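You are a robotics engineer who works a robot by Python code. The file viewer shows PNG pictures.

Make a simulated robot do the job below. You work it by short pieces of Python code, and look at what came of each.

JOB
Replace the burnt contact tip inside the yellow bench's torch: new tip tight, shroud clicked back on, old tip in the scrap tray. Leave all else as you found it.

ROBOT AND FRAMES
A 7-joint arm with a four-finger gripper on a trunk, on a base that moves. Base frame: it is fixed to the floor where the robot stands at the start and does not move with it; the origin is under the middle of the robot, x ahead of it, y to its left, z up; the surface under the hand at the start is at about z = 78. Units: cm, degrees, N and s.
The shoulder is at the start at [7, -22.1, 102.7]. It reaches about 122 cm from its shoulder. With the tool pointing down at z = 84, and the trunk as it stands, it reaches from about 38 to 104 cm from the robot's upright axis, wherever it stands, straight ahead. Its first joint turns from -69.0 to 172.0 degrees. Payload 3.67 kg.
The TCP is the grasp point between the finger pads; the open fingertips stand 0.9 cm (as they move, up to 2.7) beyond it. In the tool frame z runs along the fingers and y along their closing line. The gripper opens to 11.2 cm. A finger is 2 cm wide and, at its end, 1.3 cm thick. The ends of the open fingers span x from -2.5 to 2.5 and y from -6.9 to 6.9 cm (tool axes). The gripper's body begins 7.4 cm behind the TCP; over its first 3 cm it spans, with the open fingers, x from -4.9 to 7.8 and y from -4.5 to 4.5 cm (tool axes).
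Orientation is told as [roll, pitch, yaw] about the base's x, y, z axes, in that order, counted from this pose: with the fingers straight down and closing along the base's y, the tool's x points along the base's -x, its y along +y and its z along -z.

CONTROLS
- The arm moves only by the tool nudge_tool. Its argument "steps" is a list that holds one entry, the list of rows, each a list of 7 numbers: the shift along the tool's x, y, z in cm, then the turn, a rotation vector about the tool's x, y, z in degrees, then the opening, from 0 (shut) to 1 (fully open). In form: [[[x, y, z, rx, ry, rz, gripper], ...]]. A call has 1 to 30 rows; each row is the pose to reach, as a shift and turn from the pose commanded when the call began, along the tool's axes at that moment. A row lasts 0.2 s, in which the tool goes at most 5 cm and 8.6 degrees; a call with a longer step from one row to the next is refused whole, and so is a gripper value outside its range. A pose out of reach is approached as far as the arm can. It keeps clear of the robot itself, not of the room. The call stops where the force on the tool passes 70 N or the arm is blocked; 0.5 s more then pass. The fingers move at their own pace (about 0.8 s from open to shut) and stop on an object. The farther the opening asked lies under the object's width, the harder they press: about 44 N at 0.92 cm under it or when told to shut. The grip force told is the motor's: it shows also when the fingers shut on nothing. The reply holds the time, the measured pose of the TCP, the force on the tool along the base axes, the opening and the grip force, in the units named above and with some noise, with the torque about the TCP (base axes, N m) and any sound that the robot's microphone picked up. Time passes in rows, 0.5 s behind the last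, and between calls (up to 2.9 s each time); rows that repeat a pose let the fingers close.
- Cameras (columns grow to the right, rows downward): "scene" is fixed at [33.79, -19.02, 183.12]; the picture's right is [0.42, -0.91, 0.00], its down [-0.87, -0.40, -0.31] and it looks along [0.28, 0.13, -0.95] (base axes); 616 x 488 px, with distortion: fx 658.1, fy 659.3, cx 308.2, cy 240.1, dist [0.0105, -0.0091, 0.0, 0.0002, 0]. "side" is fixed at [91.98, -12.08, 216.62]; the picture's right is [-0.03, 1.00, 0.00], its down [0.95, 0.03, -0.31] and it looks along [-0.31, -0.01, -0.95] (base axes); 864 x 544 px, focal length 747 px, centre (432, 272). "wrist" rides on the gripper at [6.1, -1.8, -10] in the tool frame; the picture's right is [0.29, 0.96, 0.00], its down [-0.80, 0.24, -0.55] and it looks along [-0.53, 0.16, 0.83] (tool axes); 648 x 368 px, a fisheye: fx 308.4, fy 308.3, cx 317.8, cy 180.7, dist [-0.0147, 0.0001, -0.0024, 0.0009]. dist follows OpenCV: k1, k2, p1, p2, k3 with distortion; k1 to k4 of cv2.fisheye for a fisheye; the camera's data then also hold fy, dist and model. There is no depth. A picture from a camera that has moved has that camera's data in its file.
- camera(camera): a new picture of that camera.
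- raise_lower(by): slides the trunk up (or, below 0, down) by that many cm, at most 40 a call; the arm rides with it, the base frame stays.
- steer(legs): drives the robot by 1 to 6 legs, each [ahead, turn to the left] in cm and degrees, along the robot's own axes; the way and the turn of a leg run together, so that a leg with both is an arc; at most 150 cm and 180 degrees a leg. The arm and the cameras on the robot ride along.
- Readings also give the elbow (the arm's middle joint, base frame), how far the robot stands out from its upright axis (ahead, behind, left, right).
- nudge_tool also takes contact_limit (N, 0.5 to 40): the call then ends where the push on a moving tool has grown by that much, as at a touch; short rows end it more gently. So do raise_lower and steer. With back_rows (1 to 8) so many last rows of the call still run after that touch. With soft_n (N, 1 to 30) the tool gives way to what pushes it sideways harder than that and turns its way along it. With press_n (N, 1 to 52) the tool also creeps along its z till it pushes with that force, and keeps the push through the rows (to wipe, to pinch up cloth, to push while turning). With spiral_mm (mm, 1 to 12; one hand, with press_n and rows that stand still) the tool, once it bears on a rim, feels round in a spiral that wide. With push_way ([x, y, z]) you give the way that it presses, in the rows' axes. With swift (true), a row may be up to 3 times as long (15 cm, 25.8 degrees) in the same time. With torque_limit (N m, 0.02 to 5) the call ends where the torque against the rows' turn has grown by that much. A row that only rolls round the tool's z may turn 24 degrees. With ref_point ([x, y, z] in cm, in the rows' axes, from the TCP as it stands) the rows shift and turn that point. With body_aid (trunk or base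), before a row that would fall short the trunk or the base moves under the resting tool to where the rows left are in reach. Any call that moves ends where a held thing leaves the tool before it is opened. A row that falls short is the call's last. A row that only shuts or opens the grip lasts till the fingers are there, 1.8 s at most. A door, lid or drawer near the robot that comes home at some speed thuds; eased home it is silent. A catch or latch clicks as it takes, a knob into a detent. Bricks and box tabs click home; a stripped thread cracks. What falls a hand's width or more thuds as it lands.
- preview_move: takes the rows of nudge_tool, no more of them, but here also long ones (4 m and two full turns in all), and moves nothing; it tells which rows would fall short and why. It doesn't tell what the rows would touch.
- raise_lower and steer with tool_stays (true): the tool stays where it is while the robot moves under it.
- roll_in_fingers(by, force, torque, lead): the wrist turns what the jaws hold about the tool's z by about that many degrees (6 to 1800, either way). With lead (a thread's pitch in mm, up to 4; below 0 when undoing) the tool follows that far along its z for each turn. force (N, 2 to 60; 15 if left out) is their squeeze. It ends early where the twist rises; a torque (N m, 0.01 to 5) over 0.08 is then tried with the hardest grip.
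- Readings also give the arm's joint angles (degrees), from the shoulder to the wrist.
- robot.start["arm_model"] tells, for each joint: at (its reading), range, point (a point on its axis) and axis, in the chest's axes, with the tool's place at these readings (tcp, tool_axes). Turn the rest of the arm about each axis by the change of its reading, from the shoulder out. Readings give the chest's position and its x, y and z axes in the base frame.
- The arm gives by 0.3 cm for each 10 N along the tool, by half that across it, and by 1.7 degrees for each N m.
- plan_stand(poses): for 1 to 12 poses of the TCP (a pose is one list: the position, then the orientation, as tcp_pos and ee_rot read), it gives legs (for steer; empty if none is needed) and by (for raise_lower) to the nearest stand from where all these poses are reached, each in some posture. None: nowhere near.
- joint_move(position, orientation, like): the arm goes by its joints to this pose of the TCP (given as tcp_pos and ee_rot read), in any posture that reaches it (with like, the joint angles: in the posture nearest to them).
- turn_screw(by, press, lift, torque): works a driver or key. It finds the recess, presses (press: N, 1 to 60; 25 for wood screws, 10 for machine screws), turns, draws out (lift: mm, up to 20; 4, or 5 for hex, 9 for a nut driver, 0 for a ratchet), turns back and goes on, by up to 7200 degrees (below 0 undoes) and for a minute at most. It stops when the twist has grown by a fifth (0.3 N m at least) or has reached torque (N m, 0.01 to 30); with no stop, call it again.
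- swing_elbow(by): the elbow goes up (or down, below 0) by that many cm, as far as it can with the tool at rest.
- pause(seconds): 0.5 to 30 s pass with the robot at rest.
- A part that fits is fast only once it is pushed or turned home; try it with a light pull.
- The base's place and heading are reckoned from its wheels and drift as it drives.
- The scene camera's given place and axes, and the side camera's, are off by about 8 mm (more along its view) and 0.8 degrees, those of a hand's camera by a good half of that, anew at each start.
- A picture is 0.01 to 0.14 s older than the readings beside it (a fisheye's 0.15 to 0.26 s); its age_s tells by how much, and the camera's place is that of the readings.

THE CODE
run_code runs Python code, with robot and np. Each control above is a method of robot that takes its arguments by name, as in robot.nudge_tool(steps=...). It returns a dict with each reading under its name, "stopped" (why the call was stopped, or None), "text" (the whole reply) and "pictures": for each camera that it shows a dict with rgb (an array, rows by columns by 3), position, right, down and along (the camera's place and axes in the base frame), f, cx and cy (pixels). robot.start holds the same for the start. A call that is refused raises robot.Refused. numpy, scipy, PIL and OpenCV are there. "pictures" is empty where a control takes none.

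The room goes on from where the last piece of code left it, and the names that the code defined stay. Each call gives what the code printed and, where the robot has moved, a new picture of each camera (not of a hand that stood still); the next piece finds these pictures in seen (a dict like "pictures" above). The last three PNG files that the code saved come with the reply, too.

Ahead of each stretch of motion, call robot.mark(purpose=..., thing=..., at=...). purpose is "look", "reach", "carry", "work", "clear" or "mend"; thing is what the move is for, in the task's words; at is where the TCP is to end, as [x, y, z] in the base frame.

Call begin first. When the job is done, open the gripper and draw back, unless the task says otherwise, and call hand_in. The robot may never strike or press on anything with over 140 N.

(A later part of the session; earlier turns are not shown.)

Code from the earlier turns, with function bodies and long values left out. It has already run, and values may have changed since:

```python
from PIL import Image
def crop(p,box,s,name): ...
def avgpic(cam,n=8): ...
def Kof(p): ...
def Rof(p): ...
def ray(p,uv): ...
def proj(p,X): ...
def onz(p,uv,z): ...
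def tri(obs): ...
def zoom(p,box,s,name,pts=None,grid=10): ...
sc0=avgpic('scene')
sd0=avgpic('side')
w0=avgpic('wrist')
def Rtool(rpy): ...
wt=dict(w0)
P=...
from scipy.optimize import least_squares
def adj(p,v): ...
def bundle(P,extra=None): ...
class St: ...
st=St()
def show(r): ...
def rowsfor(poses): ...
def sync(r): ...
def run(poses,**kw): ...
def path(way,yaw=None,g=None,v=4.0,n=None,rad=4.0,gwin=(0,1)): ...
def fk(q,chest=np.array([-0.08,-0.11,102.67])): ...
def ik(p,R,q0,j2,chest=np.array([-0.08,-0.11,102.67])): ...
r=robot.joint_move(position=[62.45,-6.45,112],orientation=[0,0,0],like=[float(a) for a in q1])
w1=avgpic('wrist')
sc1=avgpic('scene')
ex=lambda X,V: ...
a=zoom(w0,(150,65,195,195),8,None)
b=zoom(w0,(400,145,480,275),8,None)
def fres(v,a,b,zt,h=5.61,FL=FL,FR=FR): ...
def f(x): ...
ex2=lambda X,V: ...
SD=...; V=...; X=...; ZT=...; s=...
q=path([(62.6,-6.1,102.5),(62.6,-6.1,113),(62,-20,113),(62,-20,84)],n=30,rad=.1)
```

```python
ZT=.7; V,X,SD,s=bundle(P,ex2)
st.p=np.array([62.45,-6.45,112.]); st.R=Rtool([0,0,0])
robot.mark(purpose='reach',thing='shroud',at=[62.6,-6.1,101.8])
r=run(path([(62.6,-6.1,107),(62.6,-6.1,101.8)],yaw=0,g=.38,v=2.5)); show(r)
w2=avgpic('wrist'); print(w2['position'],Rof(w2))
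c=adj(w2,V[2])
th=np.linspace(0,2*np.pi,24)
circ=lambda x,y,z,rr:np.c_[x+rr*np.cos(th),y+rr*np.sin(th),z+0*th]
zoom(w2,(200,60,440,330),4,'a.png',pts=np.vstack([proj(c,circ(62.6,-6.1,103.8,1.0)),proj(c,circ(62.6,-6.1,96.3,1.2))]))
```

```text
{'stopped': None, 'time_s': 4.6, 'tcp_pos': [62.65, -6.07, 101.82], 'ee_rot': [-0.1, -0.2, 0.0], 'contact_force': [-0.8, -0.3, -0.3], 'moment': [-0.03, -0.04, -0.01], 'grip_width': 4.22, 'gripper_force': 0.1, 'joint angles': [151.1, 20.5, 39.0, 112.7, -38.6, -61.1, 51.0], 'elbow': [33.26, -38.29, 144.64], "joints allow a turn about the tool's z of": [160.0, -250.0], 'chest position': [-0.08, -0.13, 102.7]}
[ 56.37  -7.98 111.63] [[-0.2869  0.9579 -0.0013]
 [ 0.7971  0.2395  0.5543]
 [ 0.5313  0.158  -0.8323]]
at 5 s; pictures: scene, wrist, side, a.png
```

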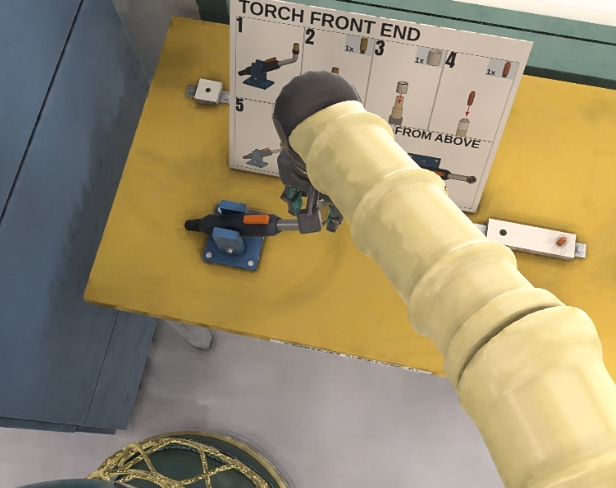

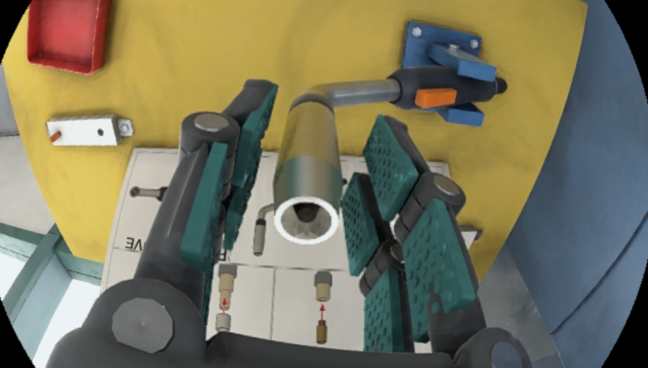

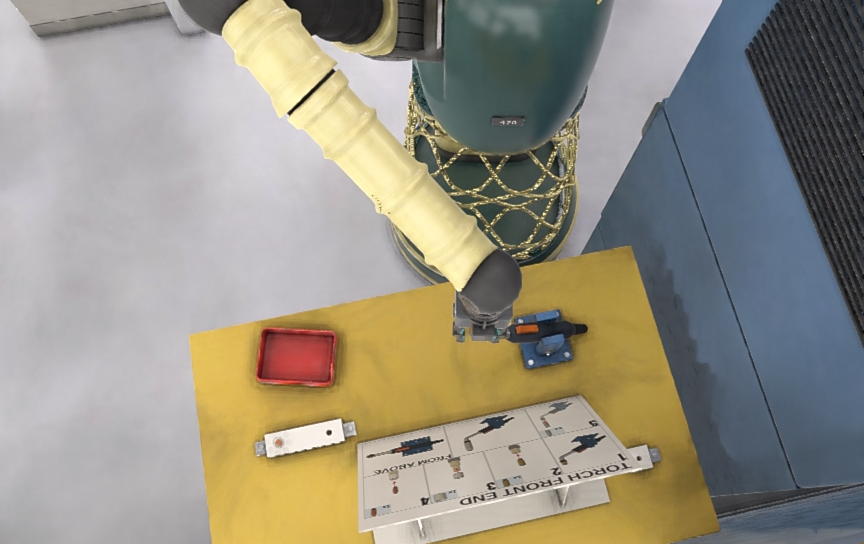

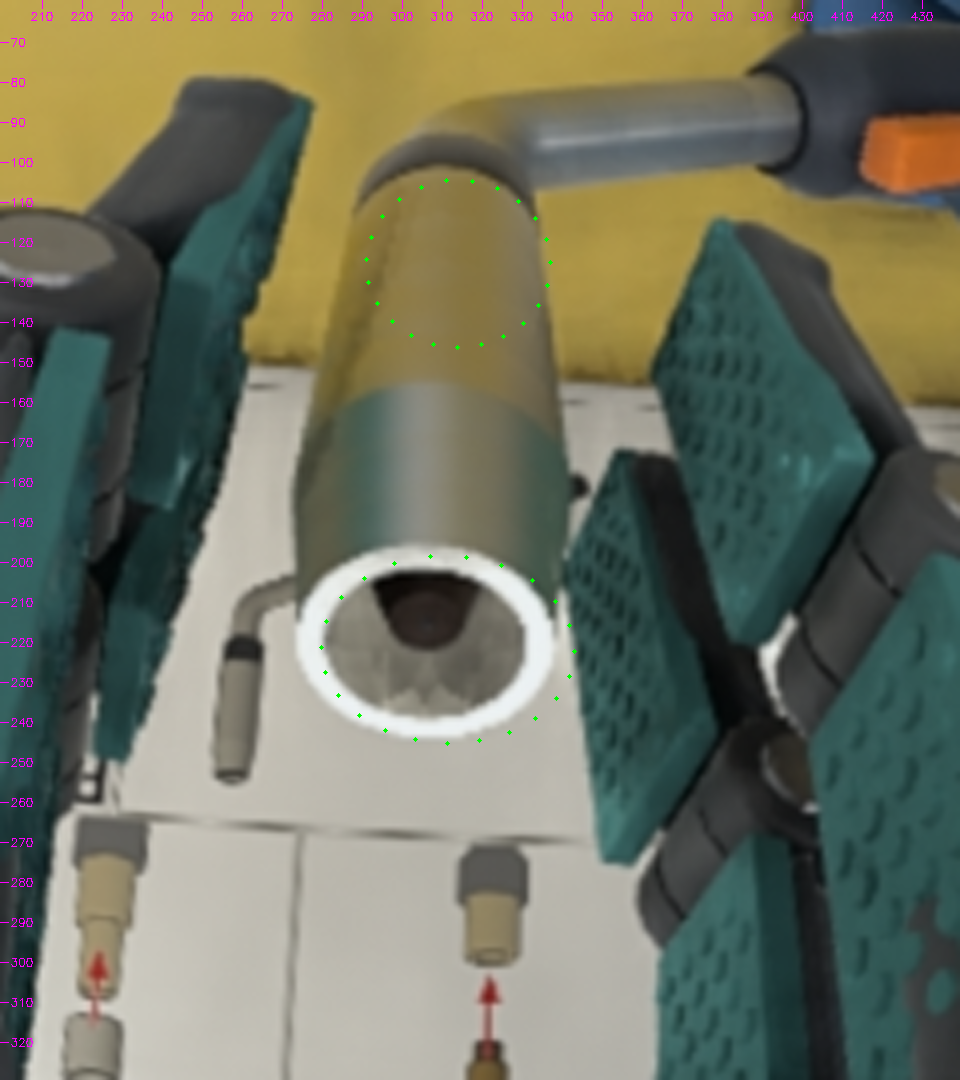

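```python
wc=adj(wt,V[2])
def ringfit(p,cam,c0,box,thr=200,r0=.89,r1=None):
    x0,y0,x1,y1=box; a=p['rgb'][y0:y1,x0:x1].min(2); ys,xs=np.nonzero(a>thr); uv=np.c_[xs+x0,ys+y0].astype(float)
    D=np.array([ray(cam,u)[1] for u in uv]); o=np.array(cam['position'])
    def f(x):
        Q=o+D*((x[2]-o[2])/D[:,2])[:,None]; return np.hypot(Q[:,0]-x[0],Q[:,1]-x[1])-r0
    s=least_squares(f,c0,loss='soft_l1',f_scale=.1); return s.x.round(3),len(uv),np.percentile(s.fun,[2,98]).round(2)
print(ringfit(w2,wc,[0,0,-2],(270,192,342,248)))
print(ringfit(w1,wc,[0,0,8],(298,90,340,125)))
F2L=[(278,85),None,None,None];F2R=[(378.5,114.3),(362.3,152),(353.5,172),(340.5,201)]
for uv in F2R:
    o,d=ray(wc,uv); print((o+d*(2.11-o[1])/d[1]).round(2))
for uv in [(278,85)]:
    o,d=ray(wc,uv); print((o+d*(2.5-o[0])/d[0]).round(2))
for uv in F2R[:1]:
    o,d=ray(wc,uv); print((o+d*(2.5-o[0])/d[0]).round(2))
zoom(w2,(30,100,150,165),10,'a.png')
```

```text
(array([ 0.096, -0.14 , -2.377]), 781, array([-0.1,  0.1]))
(array([-0.092,  0.4  ,  7.999]), 230, array([-0.09,  0.08]))
[2.52 2.11 2.23]
[0.63 2.11 2.29]
[-0.48  2.11  2.34]
[-2.28  2.11  2.42]
[ 2.5  -2.11  2.35]
[2.5  2.13 2.3 ]
at 5 s; pictures: a.png
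```

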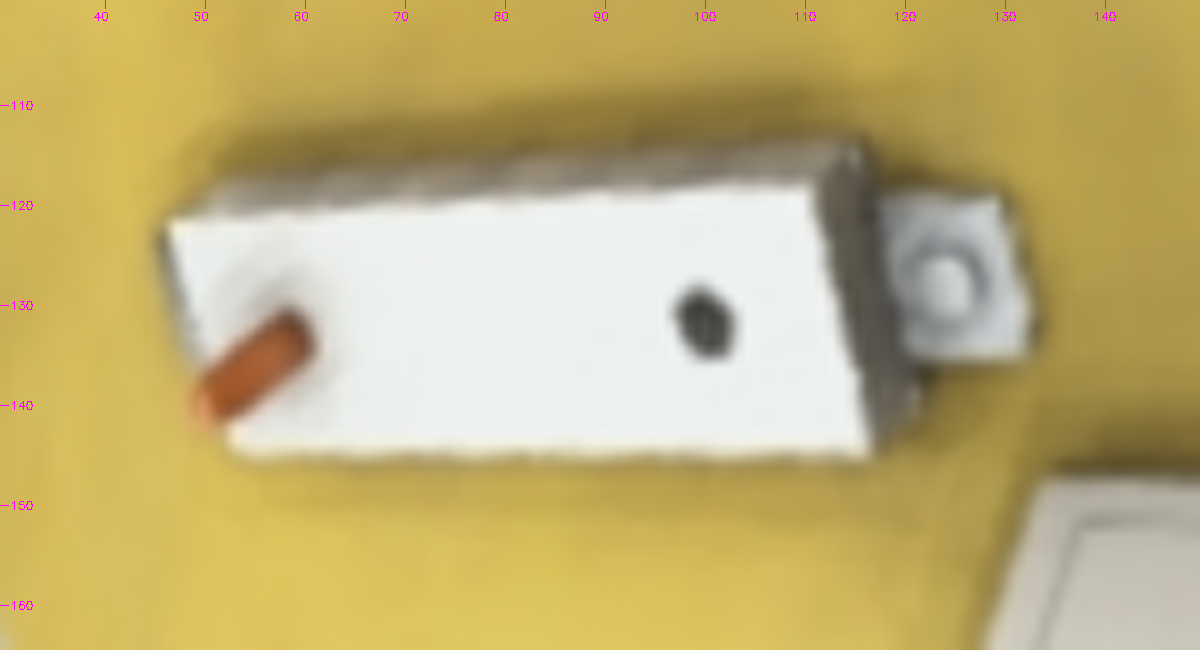

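```python
robot.mark(purpose='reach',thing='shroud',at=[62.48,-6.23,101.8])
Rz=Rtool([0,0,0]); p=np.array([62.48,-6.23,101.8])
r=run([(p,Rz,.3),(p,Rz,.2),(p,Rz,.1),(p,Rz,.1),(p,Rz,.1)]); show(r)
w3=avgpic('wrist'); print(w3['position']); print(ringfit(w3,wc,[0,0,-2],(270,192,348,252)))
zoom(w3,(200,60,440,330),4,'a.png')
```

```text
{'stopped': None, 'time_s': 6.0, 'tcp_pos': [62.36, -6.18, 101.82], 'ee_rot': [0.0, -0.1, 0.0], 'contact_force': [-1.1, 2.6, 0.3], 'mean force': [-0.81, 1.84, 0.25], 'moment': [0.06, -0.02, 0.02], 'grip_width': 2.22, 'gripper_force': 42.5, 'joint angles': [151.2, 20.8, 38.9, 112.9, -38.5, -61.0, 51.0], 'elbow': [33.08, -38.33, 144.64], "joints allow a turn about the tool's z of": [160.0, -250.0], 'chest position': [-0.08, -0.1, 102.7]}
[ 56.46  -8.   111.78]
(array([-0.072,  0.035, -2.371]), 641, array([-0.1 ,  0.09]))
at 6 s; pictures: scene, wrist, side, a.png
```

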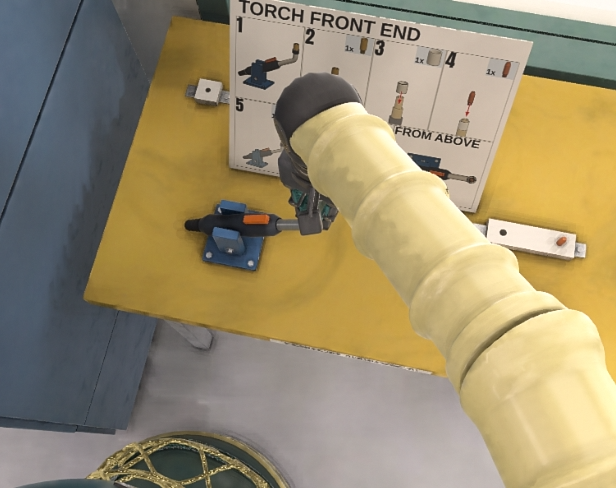

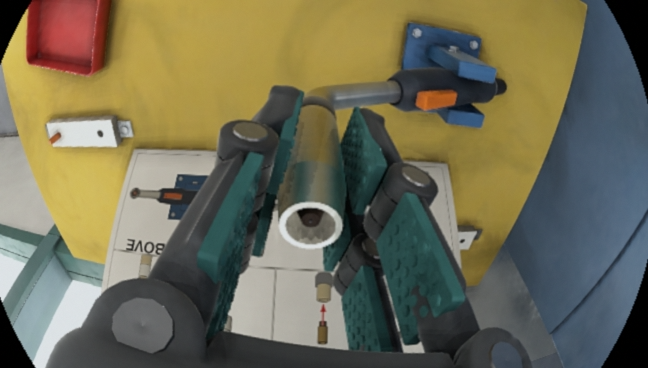

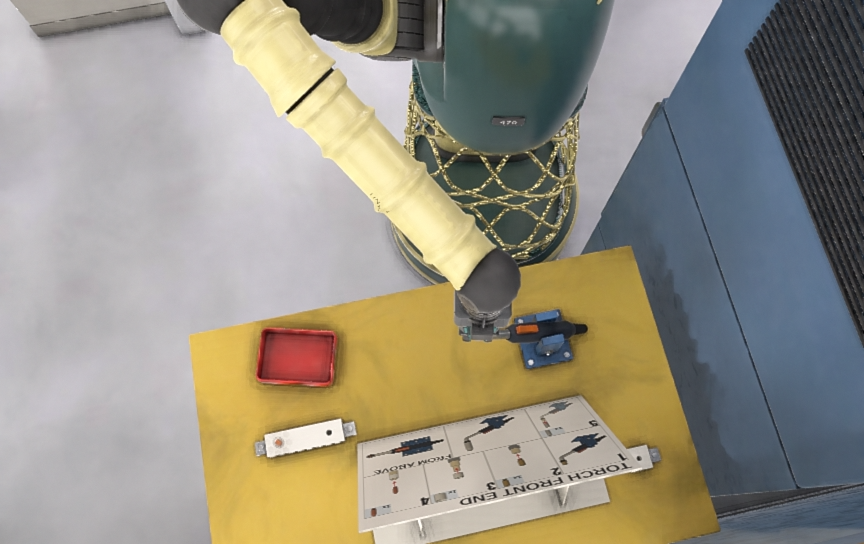

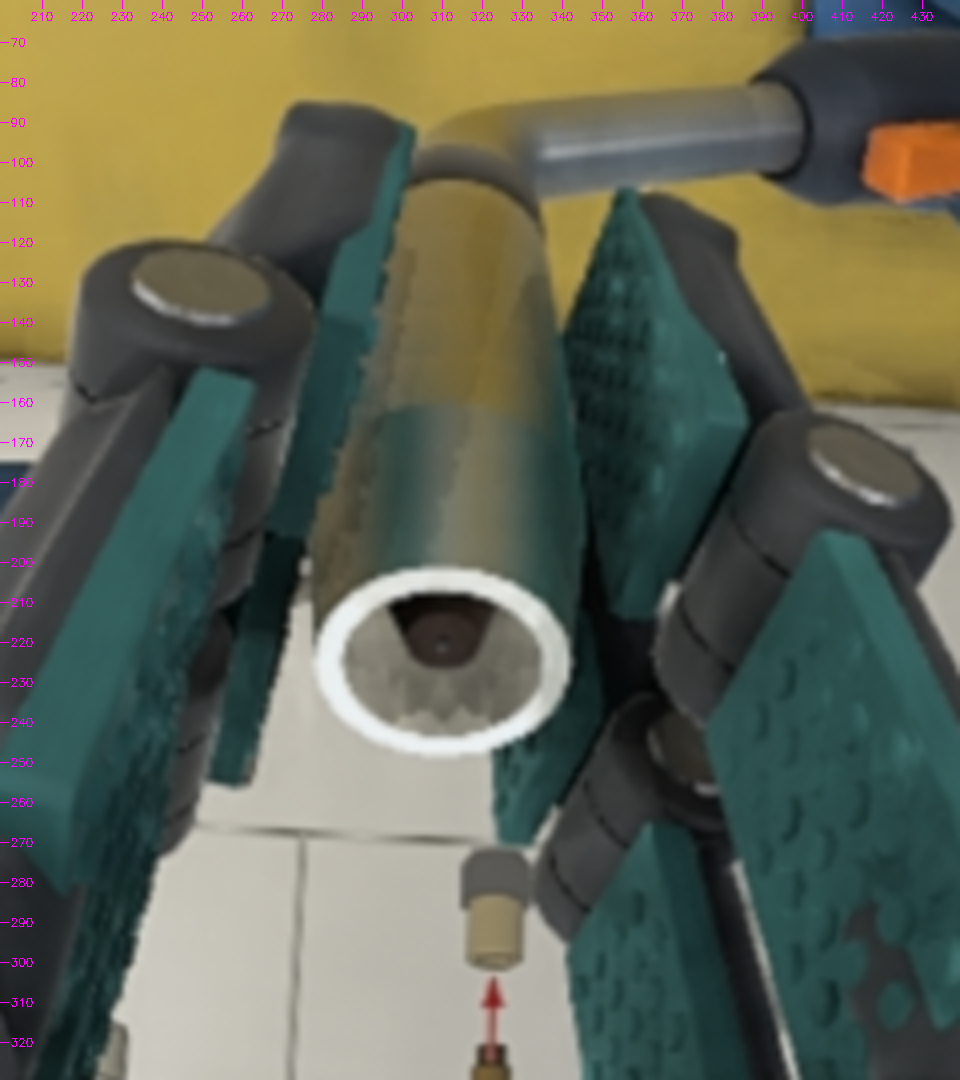

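```python
AX=np.array([62.47,-6.2]); ZS=101.8
robot.mark(purpose='work',thing='shroud',at=[*AX,110.8])
zs=[.15,.35,.6,.9,1.25,1.65,2.1,2.7,3.5,4.5,5.6,6.8,7.9,8.7,9.0]
r=run([(np.array([*AX,ZS+z]),Rz,.1) for z in zs]); print(r['text'])
w4=avgpic('wrist'); print(ringfit(w4,wc,[0,0,-2],(270,192,348,252)))
zoom(w4,(200,40,440,310),4,'a.png')
```

```text
time_s: 9.4
tcp_pos: [62.48, -6.23, 110.63]
ee_rot: [-0.1, 0.0, 0.0]
contact_force: [0.7, -0.2, -0.7]
moment: [-0.02, -0.01, 0.0]
grip_width: 2.22
gripper_force: 42.1
joint angles: [155.1, 22.0, 42.0, 107.5, -34.6, -70.5, 48.5]
elbow: [29.96, -39.31, 146.21]
joints allow a turn about the tool's z of: [160.0, -250.0]
trunk travel left (down, up): [-47.5, 36.5]
robot x, y, heading: [0.12, 0.07, -0.1]
stands out: [68.8, 28.0, 30.0, 48.5]
chest position: [0.13, 0.07, 102.79]
chest axes: [[1.0, 0.0, -0.0003], [0.0, 1.0, 0.0005], [0.0003, -0.0005, 1.0]]
heard: pop
(array([-0.058,  0.032, -2.388]), 654, array([-0.1 ,  0.09]))
at 9 s; pictures: scene, wrist, side, a.png
```

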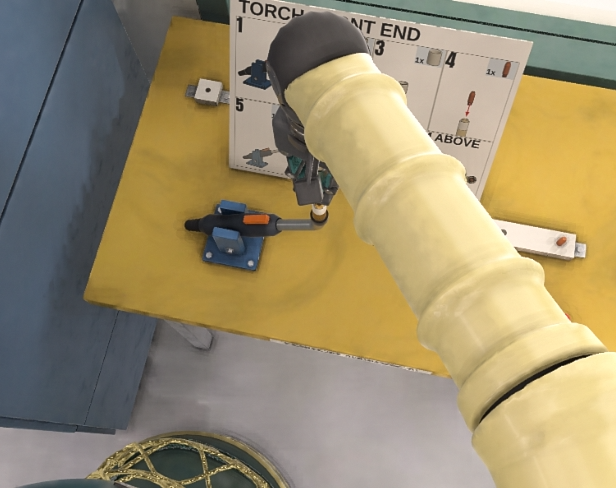

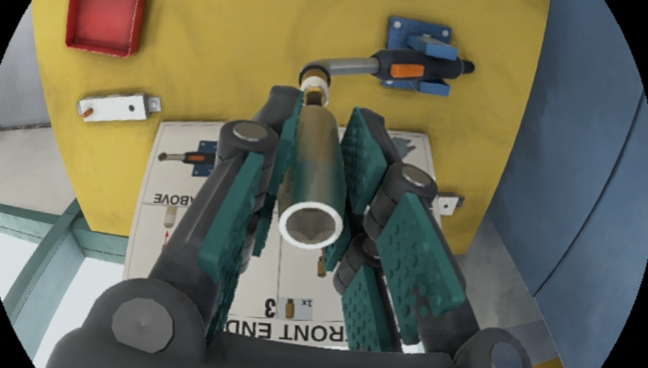

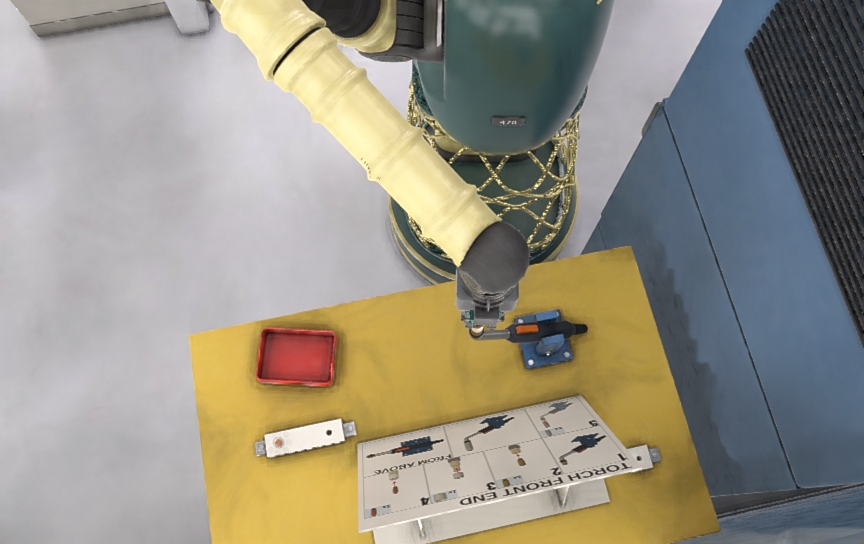

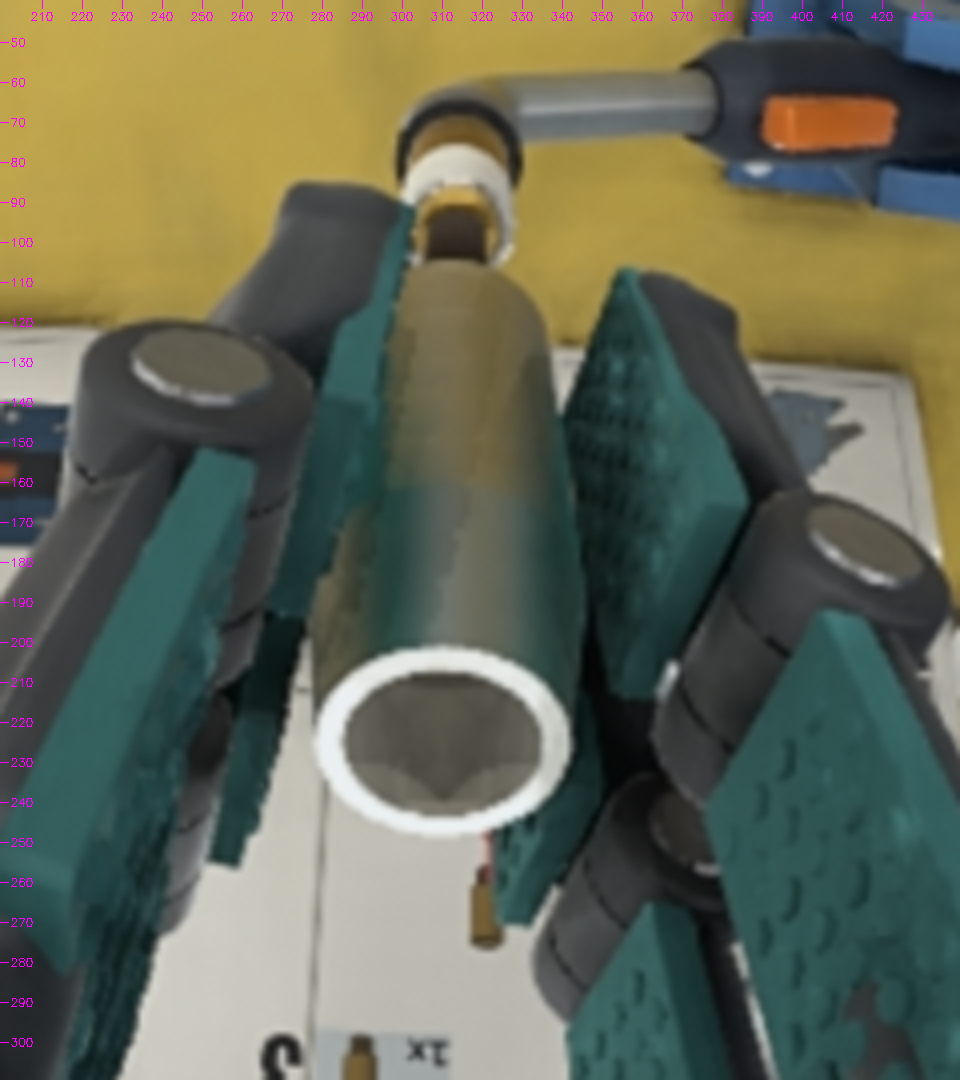

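```python
SP=np.array([63.0,-19.0])
robot.mark(purpose='carry',thing='shroud',at=[*SP,83])
q=path([(SP[0],SP[1],111.2),(*SP,84.6)],v=4.2,rad=6)
print(robot.preview_move(steps=[rowsfor(q)])['text'])
r=run(q); show(r)
r=run([(np.array([*SP,84.6-.2*i]),Rz,.1) for i in range(1,14)],contact_limit=3); print(r['text'])
w5=avgpic('wrist'); print(ringfit(w5,wc,[0,0,-2],(270,192,348,252)))
```

```text
every row is in reach
{'stopped': None, 'time_s': 12.7, 'tcp_pos': [63.01, -19.02, 84.78], 'ee_rot': [0.0, -0.1, 0.0], 'contact_force': [-0.6, 0.8, -1.0], 'moment': [-0.01, 0.02, 0.03], 'grip_width': 2.22, 'gripper_force': 41.9, 'joint angles': [142.9, 28.9, 26.1, 120.3, -56.0, -47.7, 51.4], 'elbow': [37.52, -45.76, 137.97], "joints allow a turn about the tool's z of": [190.0, -230.0], 'chest position': [-0.01, -0.04, 102.65]}
time_s: 15.2
tcp_pos: [63.03, -18.94, 83.12]
ee_rot: [0.0, -0.1, 0.0]
contact_force: [0.4, -0.6, 1.7]
moment: [0.0, -0.01, -0.05]
grip_width: 2.22
gripper_force: 41.7
joint angles: [141.7, 28.1, 25.3, 120.4, -56.8, -45.8, 51.9]
elbow: [38.61, -44.91, 137.17]
joints allow a turn about the tool's z of: [190.0, -230.0]
trunk travel left (down, up): [-47.4, 36.6]
robot x, y, heading: [0.12, 0.07, -0.1]
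stands out: [69.8, 28.0, 30.0, 54.4]
chest position: [-0.02, -0.04, 102.64]
chest axes: [[1.0, 0.0, -0.0001], [0.0, 1.0, 0.0004], [0.0001, -0.0004, 1.0]]
stopped in row 10: the force on the tool changed by as much as was asked; the commanded pose now lies on the row's line, as far along as the tool got
(array([ 7.069, -1.804, -9.434]), 21, array([0., 0.]))
at 15 s; pictures: scene, wrist, side
```

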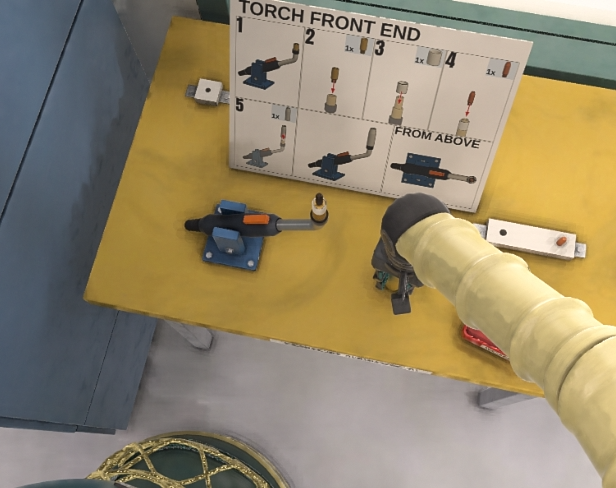

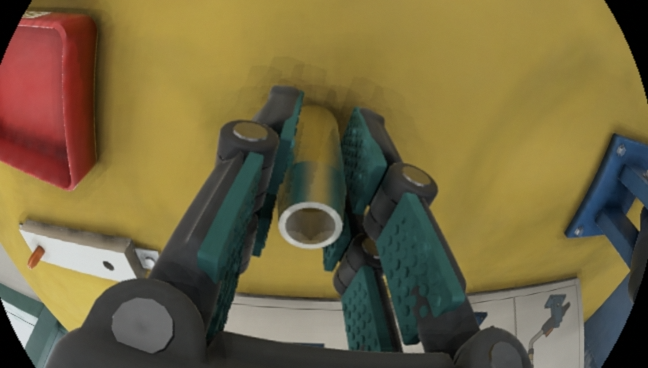

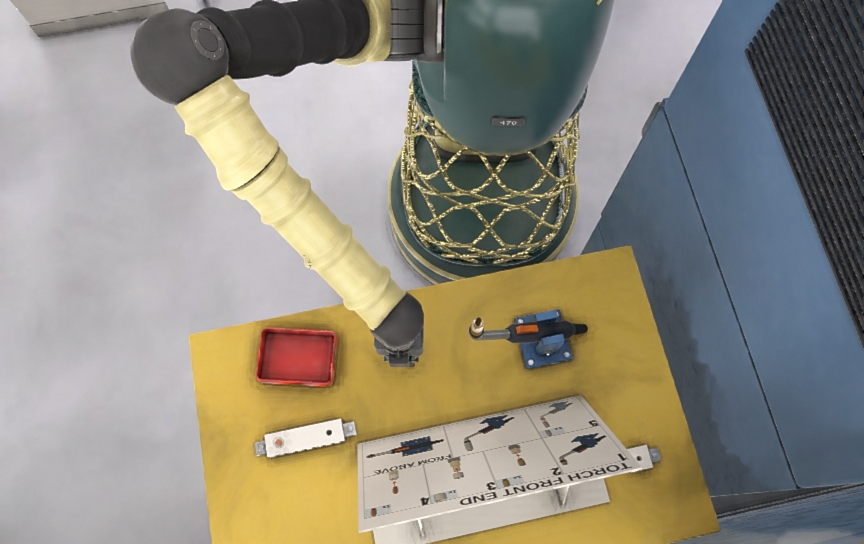

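```python
sc2=avgpic('scene'); sd2=avgpic('side')
a=zoom(sc2,(300,185,340,235),16,None);b=zoom(sd2,(458,305,498,355),16,None)
Image.fromarray(np.hstack([a,b])).save('a.png')
zoom(w5,(10,205,170,295),8,'b.png')
zoom(w4,(290,55,340,115),14,'c.png')
```

```text
at 15 s; pictures: a.png, b.png, c.png
```

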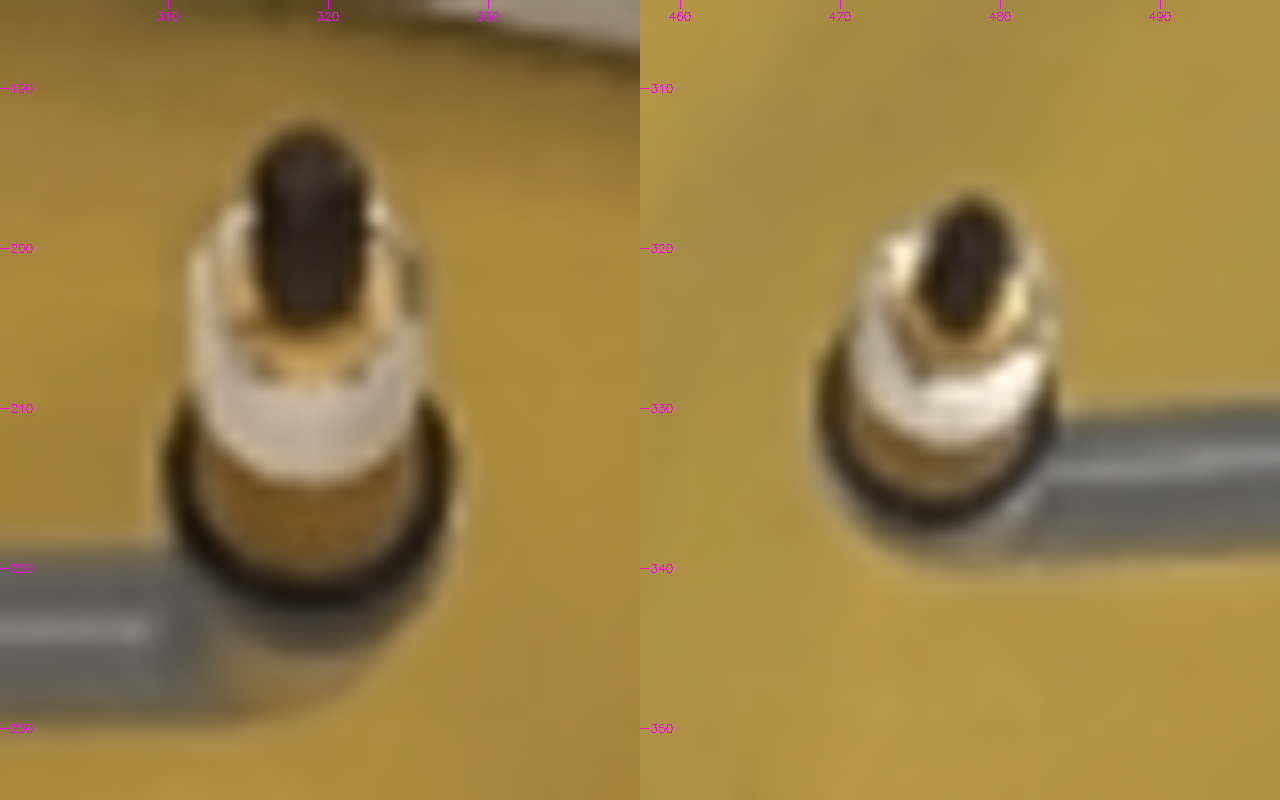

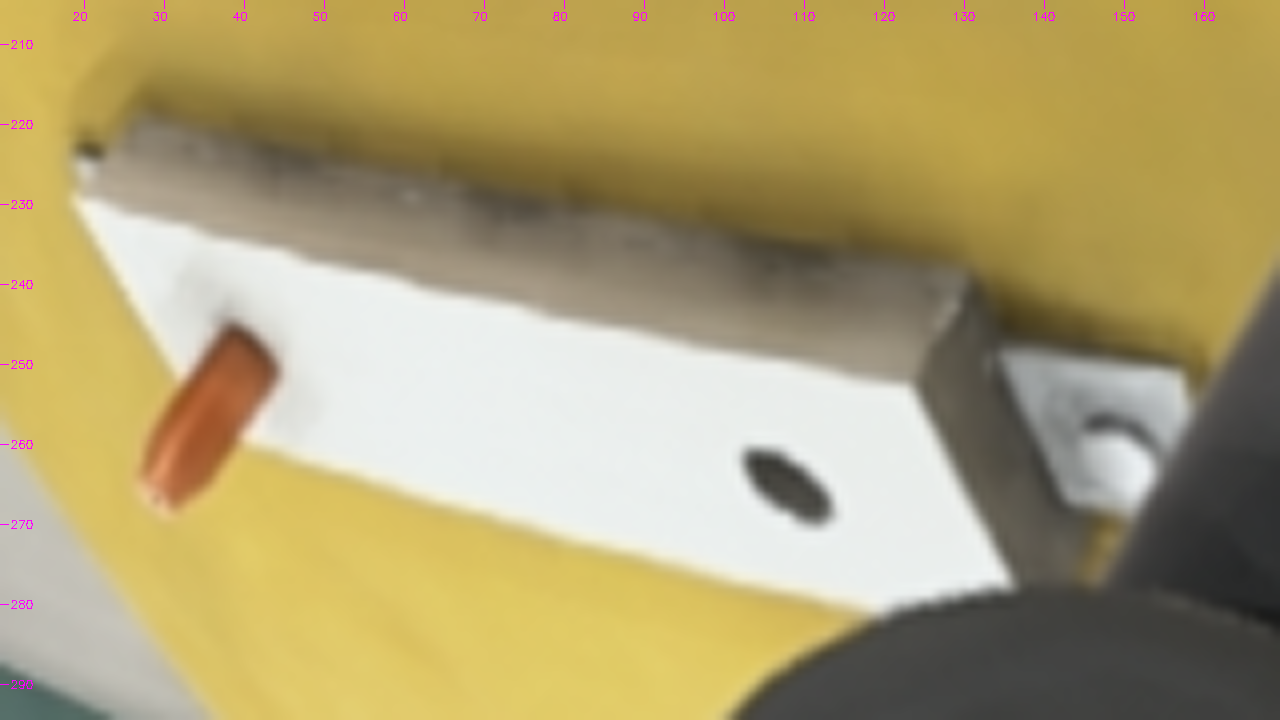

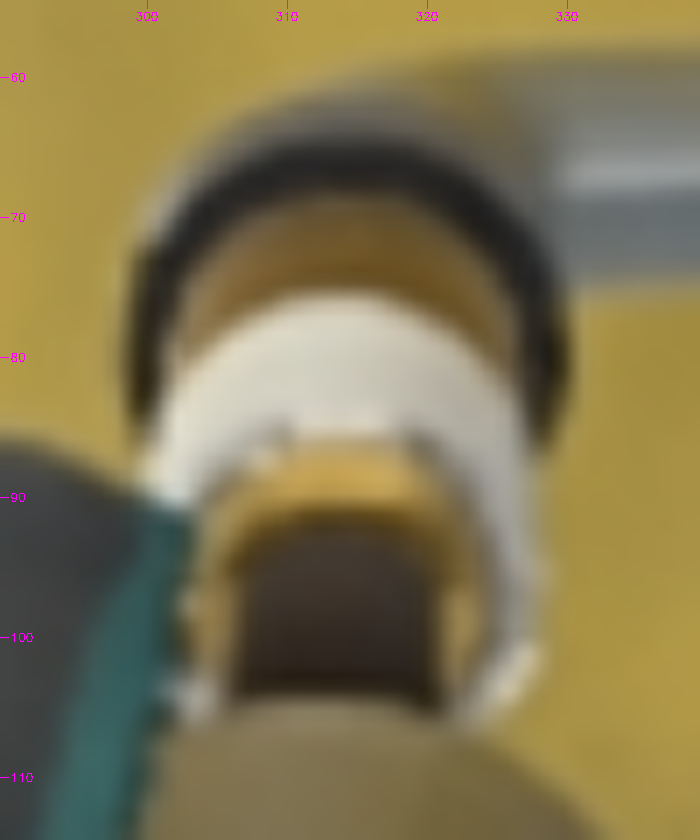

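```python
def edge(p,v,u0,u1,ch=None):
    a=p['rgb'][v-1:v+2,u0-1:u1+2].astype(float).mean(0); g=np.linalg.norm(a[2:]-a[:-2],axis=1); i=int(np.argmax(g[1:-1]))+1
    d=(g[i-1]-g[i+1])/(2*(g[i-1]-2*g[i]+g[i+1])); return u0+i+d
def azim(cam,uv):
    o,d=ray(cam,uv); return np.arctan2(d[1],-d[0])
for v,(l0,l1),(r0,r1) in [(120,(281,291),(329,339)),(135,(278,288),(331,341)),(158,(273,283),(335,344)),(165,(272,282),(336,344)),(172,(270,280),(337,345))]:
    l=edge(w2,v,l0,l1); rr=edge(w2,v,r0,r1); a,b=azim(wc,(l,v)),azim(wc,(rr,v))
    print(v,round(l,1),round(rr,1),'R',round(np.hypot(wc['position'][0]-.12,wc['position'][1]+.14)*np.sin((b-a)/2),3))
for v in (97,100,102):
    l=edge(w4,v,303,309); rr=edge(w4,v,318,324); a,b=azim(wc,(l,v)),azim(wc,(rr,v)); print('tip R',l,rr,np.hypot(*wc['position'][:2])*np.sin((b-a)/2))
print(wc['position'])
def zonaxis(cam,uv,xy,dr=0):
    o,d=ray(cam,uv); h=np.array(xy)-o[:2]; t=(np.linalg.norm(h)-dr)/np.linalg.norm(d[:2]); return (o+d*t).round(2)
for nm,uv,dr in [('tip foot',(314,91),.48),('holder side/ sleeve top',(314,85.5),.7),('sleeve bottom',(314,75.3),.9),('seat',(314,68),.95)]:
    print(nm,110.8-zonaxis(wc,uv,(0,0),dr)[2])
print('tip top',101.8-zonaxis(wc,(310.3,221),(-.07,.035))[2])
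```

```text
120 286.0 334.8 R 1.248
135 282.9 336.5 R 1.235
158 277.5 339.3 R 1.237
165 276.0 340.4 R 1.24
172 274.8 341.1 R 1.235
tip R 306.2492101623089 321.068654639311 0.4796849045448828
tip R 306.2606116687707 320.9650994353393 0.4629087953982341
tip R 305.9808557760128 320.9122324399592 0.46155894955387
[ 6.20333595 -1.59707954 -9.43438007]
tip foot 101.22999999999999
holder side/ sleeve top 100.71
sleeve bottom 98.78
seat 96.64999999999999
tip top 103.91
at 15 s; pictures: none, as the robot has not moved
```

```python
st.p=np.array([*SP,83.08]); st.R=Rz; ZP=83.1
OFF=1.5
def tcp_for(xy,z,yaw,off=(OFF,0)):
    Rm=Rtool([0,0,yaw]); return np.array([xy[0],xy[1],z])-Rm@np.array([off[0],off[1],0])
robot.mark(purpose='clear',thing='shroud',at=[*SP,90])
p0=st.p.copy()
q=[(p0,Rz,.17),(p0,Rz,.22),(p0,Rz,.28),(p0,Rz,.34)]+[(p0+[0,0,z],Rz,.36) for z in(.3,1.3,3.2,5.6,7)]
r=run(q); show(r)
tg=tcp_for(AX,107.5,-100)
robot.mark(purpose='reach',thing='burnt contact tip',at=list(map(float,tg)))
q=path([(63,-19,109.5),tg],yaw=-100,g=.24,v=4,rad=7)
print(len(q),robot.preview_move(steps=[rowsfor(q)])['text'])
```

```text
{'stopped': None, 'time_s': 18.1, 'tcp_pos': [62.96, -19.12, 89.86], 'ee_rot': [0.0, -0.1, 0.0], 'contact_force': [0.9, 0.4, 0.2], 'moment': [-0.01, 0.0, 0.02], 'grip_width': 3.97, 'gripper_force': 0.0, 'joint angles': [147.2, 29.9, 27.5, 119.5, -51.7, -52.4, 48.6], 'elbow': [34.64, -46.37, 139.69], "joints allow a turn about the tool's z of": [190.0, -230.0], 'chest position': [0.03, 0.05, 102.66]}
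19 every row is in reach
at 18 s; pictures: scene, wrist, side
```

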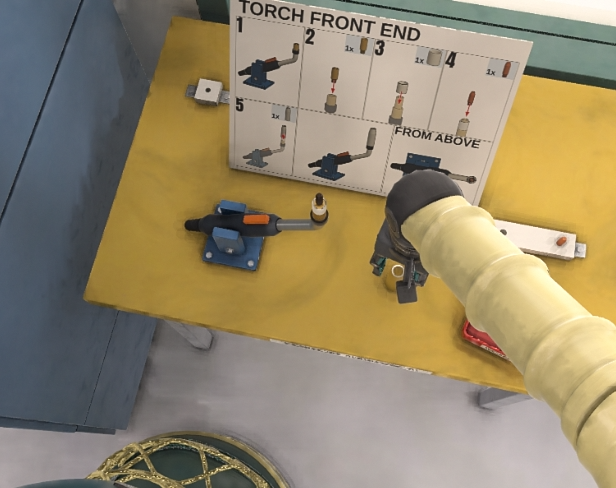

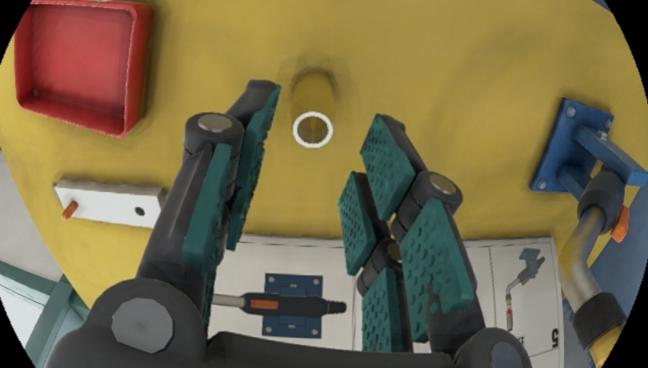

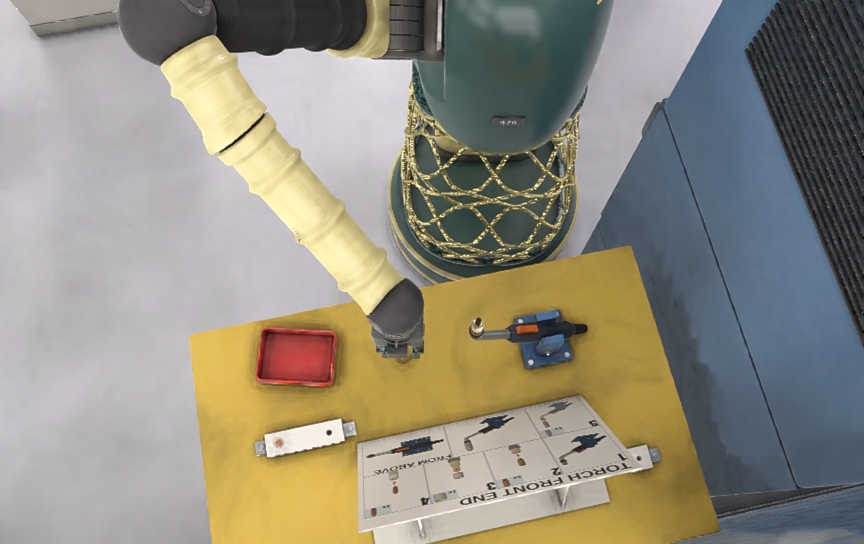

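```python
w6=avgpic('wrist'); sc3=avgpic('scene'); print('standing shroud in tool',ringfit(w6,wc,[0,0,4.6],(288,106,338,152)))
r=run(q); show(r)
w7=avgpic('wrist')
def tipmodel(x,y,ztop,cam): 
    return np.vstack([proj(cam,circ(x,y,ztop+2.6,.48)),proj(cam,[(x,y,ztop)])])
zoom(w7,(260,50,400,170),8,'a.png',pts=tipmodel(1.5,0,3.7,wc))
```

```text
standing shroud in tool (array([-5.100e-02,  4.000e-03,  4.699e+00]), 287, array([-0.07,  0.07]))
{'stopped': None, 'time_s': 22.5, 'tcp_pos': [62.18, -7.78, 107.42], 'ee_rot': [0.0, -0.2, -100.0], 'contact_force': [-0.2, 0.2, -0.3], 'moment': [0.0, -0.01, -0.03], 'grip_width': 2.68, 'gripper_force': 0.6, 'joint angles': [165.4, 4.7, 21.0, 110.4, -11.4, -58.1, 125.3], 'elbow': [23.46, -24.94, 151.89], "joints allow a turn about the tool's z of": [60.0, -350.0], 'chest position': [0.08, 0.07, 102.54]}
at 23 s; pictures: scene, wrist, side, a.png
```

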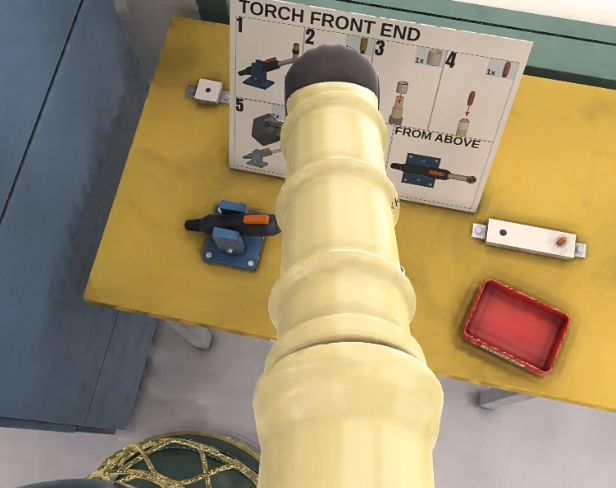

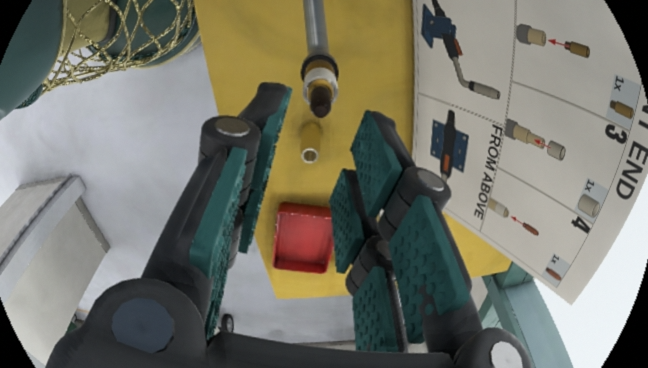

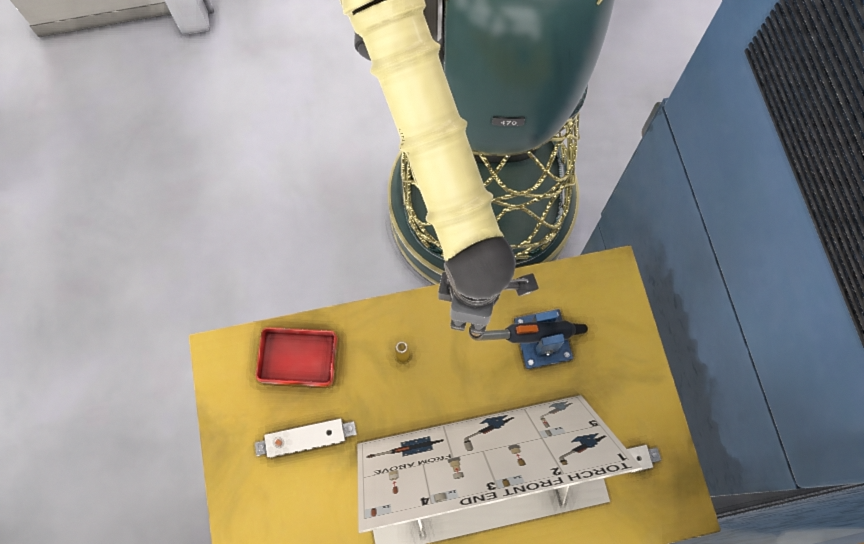

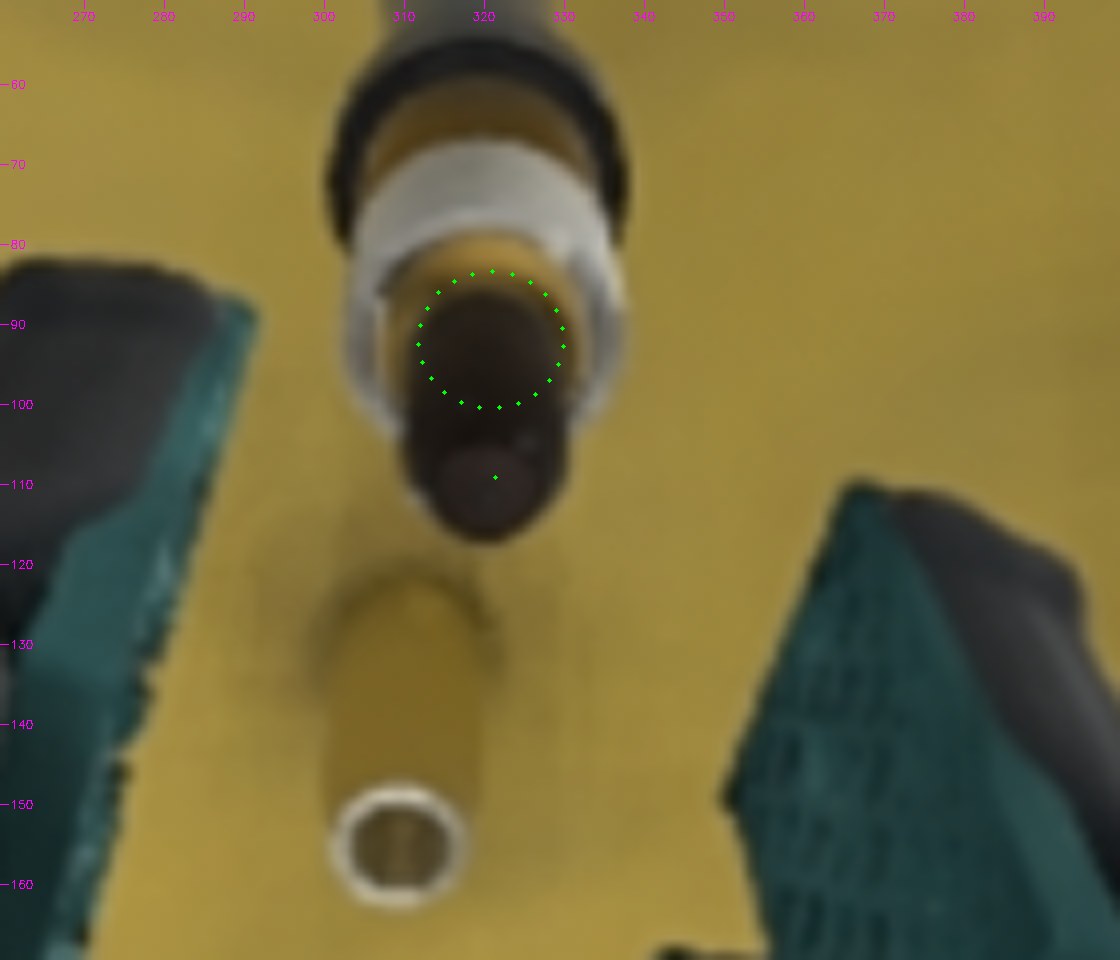

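```python
ZG=104.2
tg=tcp_for(AX,ZG,-100)
robot.mark(purpose='reach',thing='burnt contact tip',at=list(map(float,tg)))
r=run(path([tg],g=.17,v=1.5)); show(r)
w8=avgpic('wrist')
zoom(w8,(260,60,400,190),8,'a.png',pts=tipmodel(1.5,0,ZG-103.8,wc))
```

```text
{'stopped': None, 'time_s': 23.9, 'tcp_pos': [62.33, -7.7, 104.11], 'ee_rot': [-0.3, -0.2, -99.9], 'contact_force': [0.0, 0.1, 0.2], 'moment': [0.01, 0.01, 0.0], 'grip_width': 2.28, 'gripper_force': 1.8, 'joint angles': [163.6, 3.9, 20.2, 112.3, -11.4, -54.3, 125.2], 'elbow': [24.86, -24.55, 151.38], "joints allow a turn about the tool's z of": [70.0, -350.0], 'chest position': [0.1, 0.07, 102.54]}
at 24 s; pictures: scene, wrist, side, a.png
```

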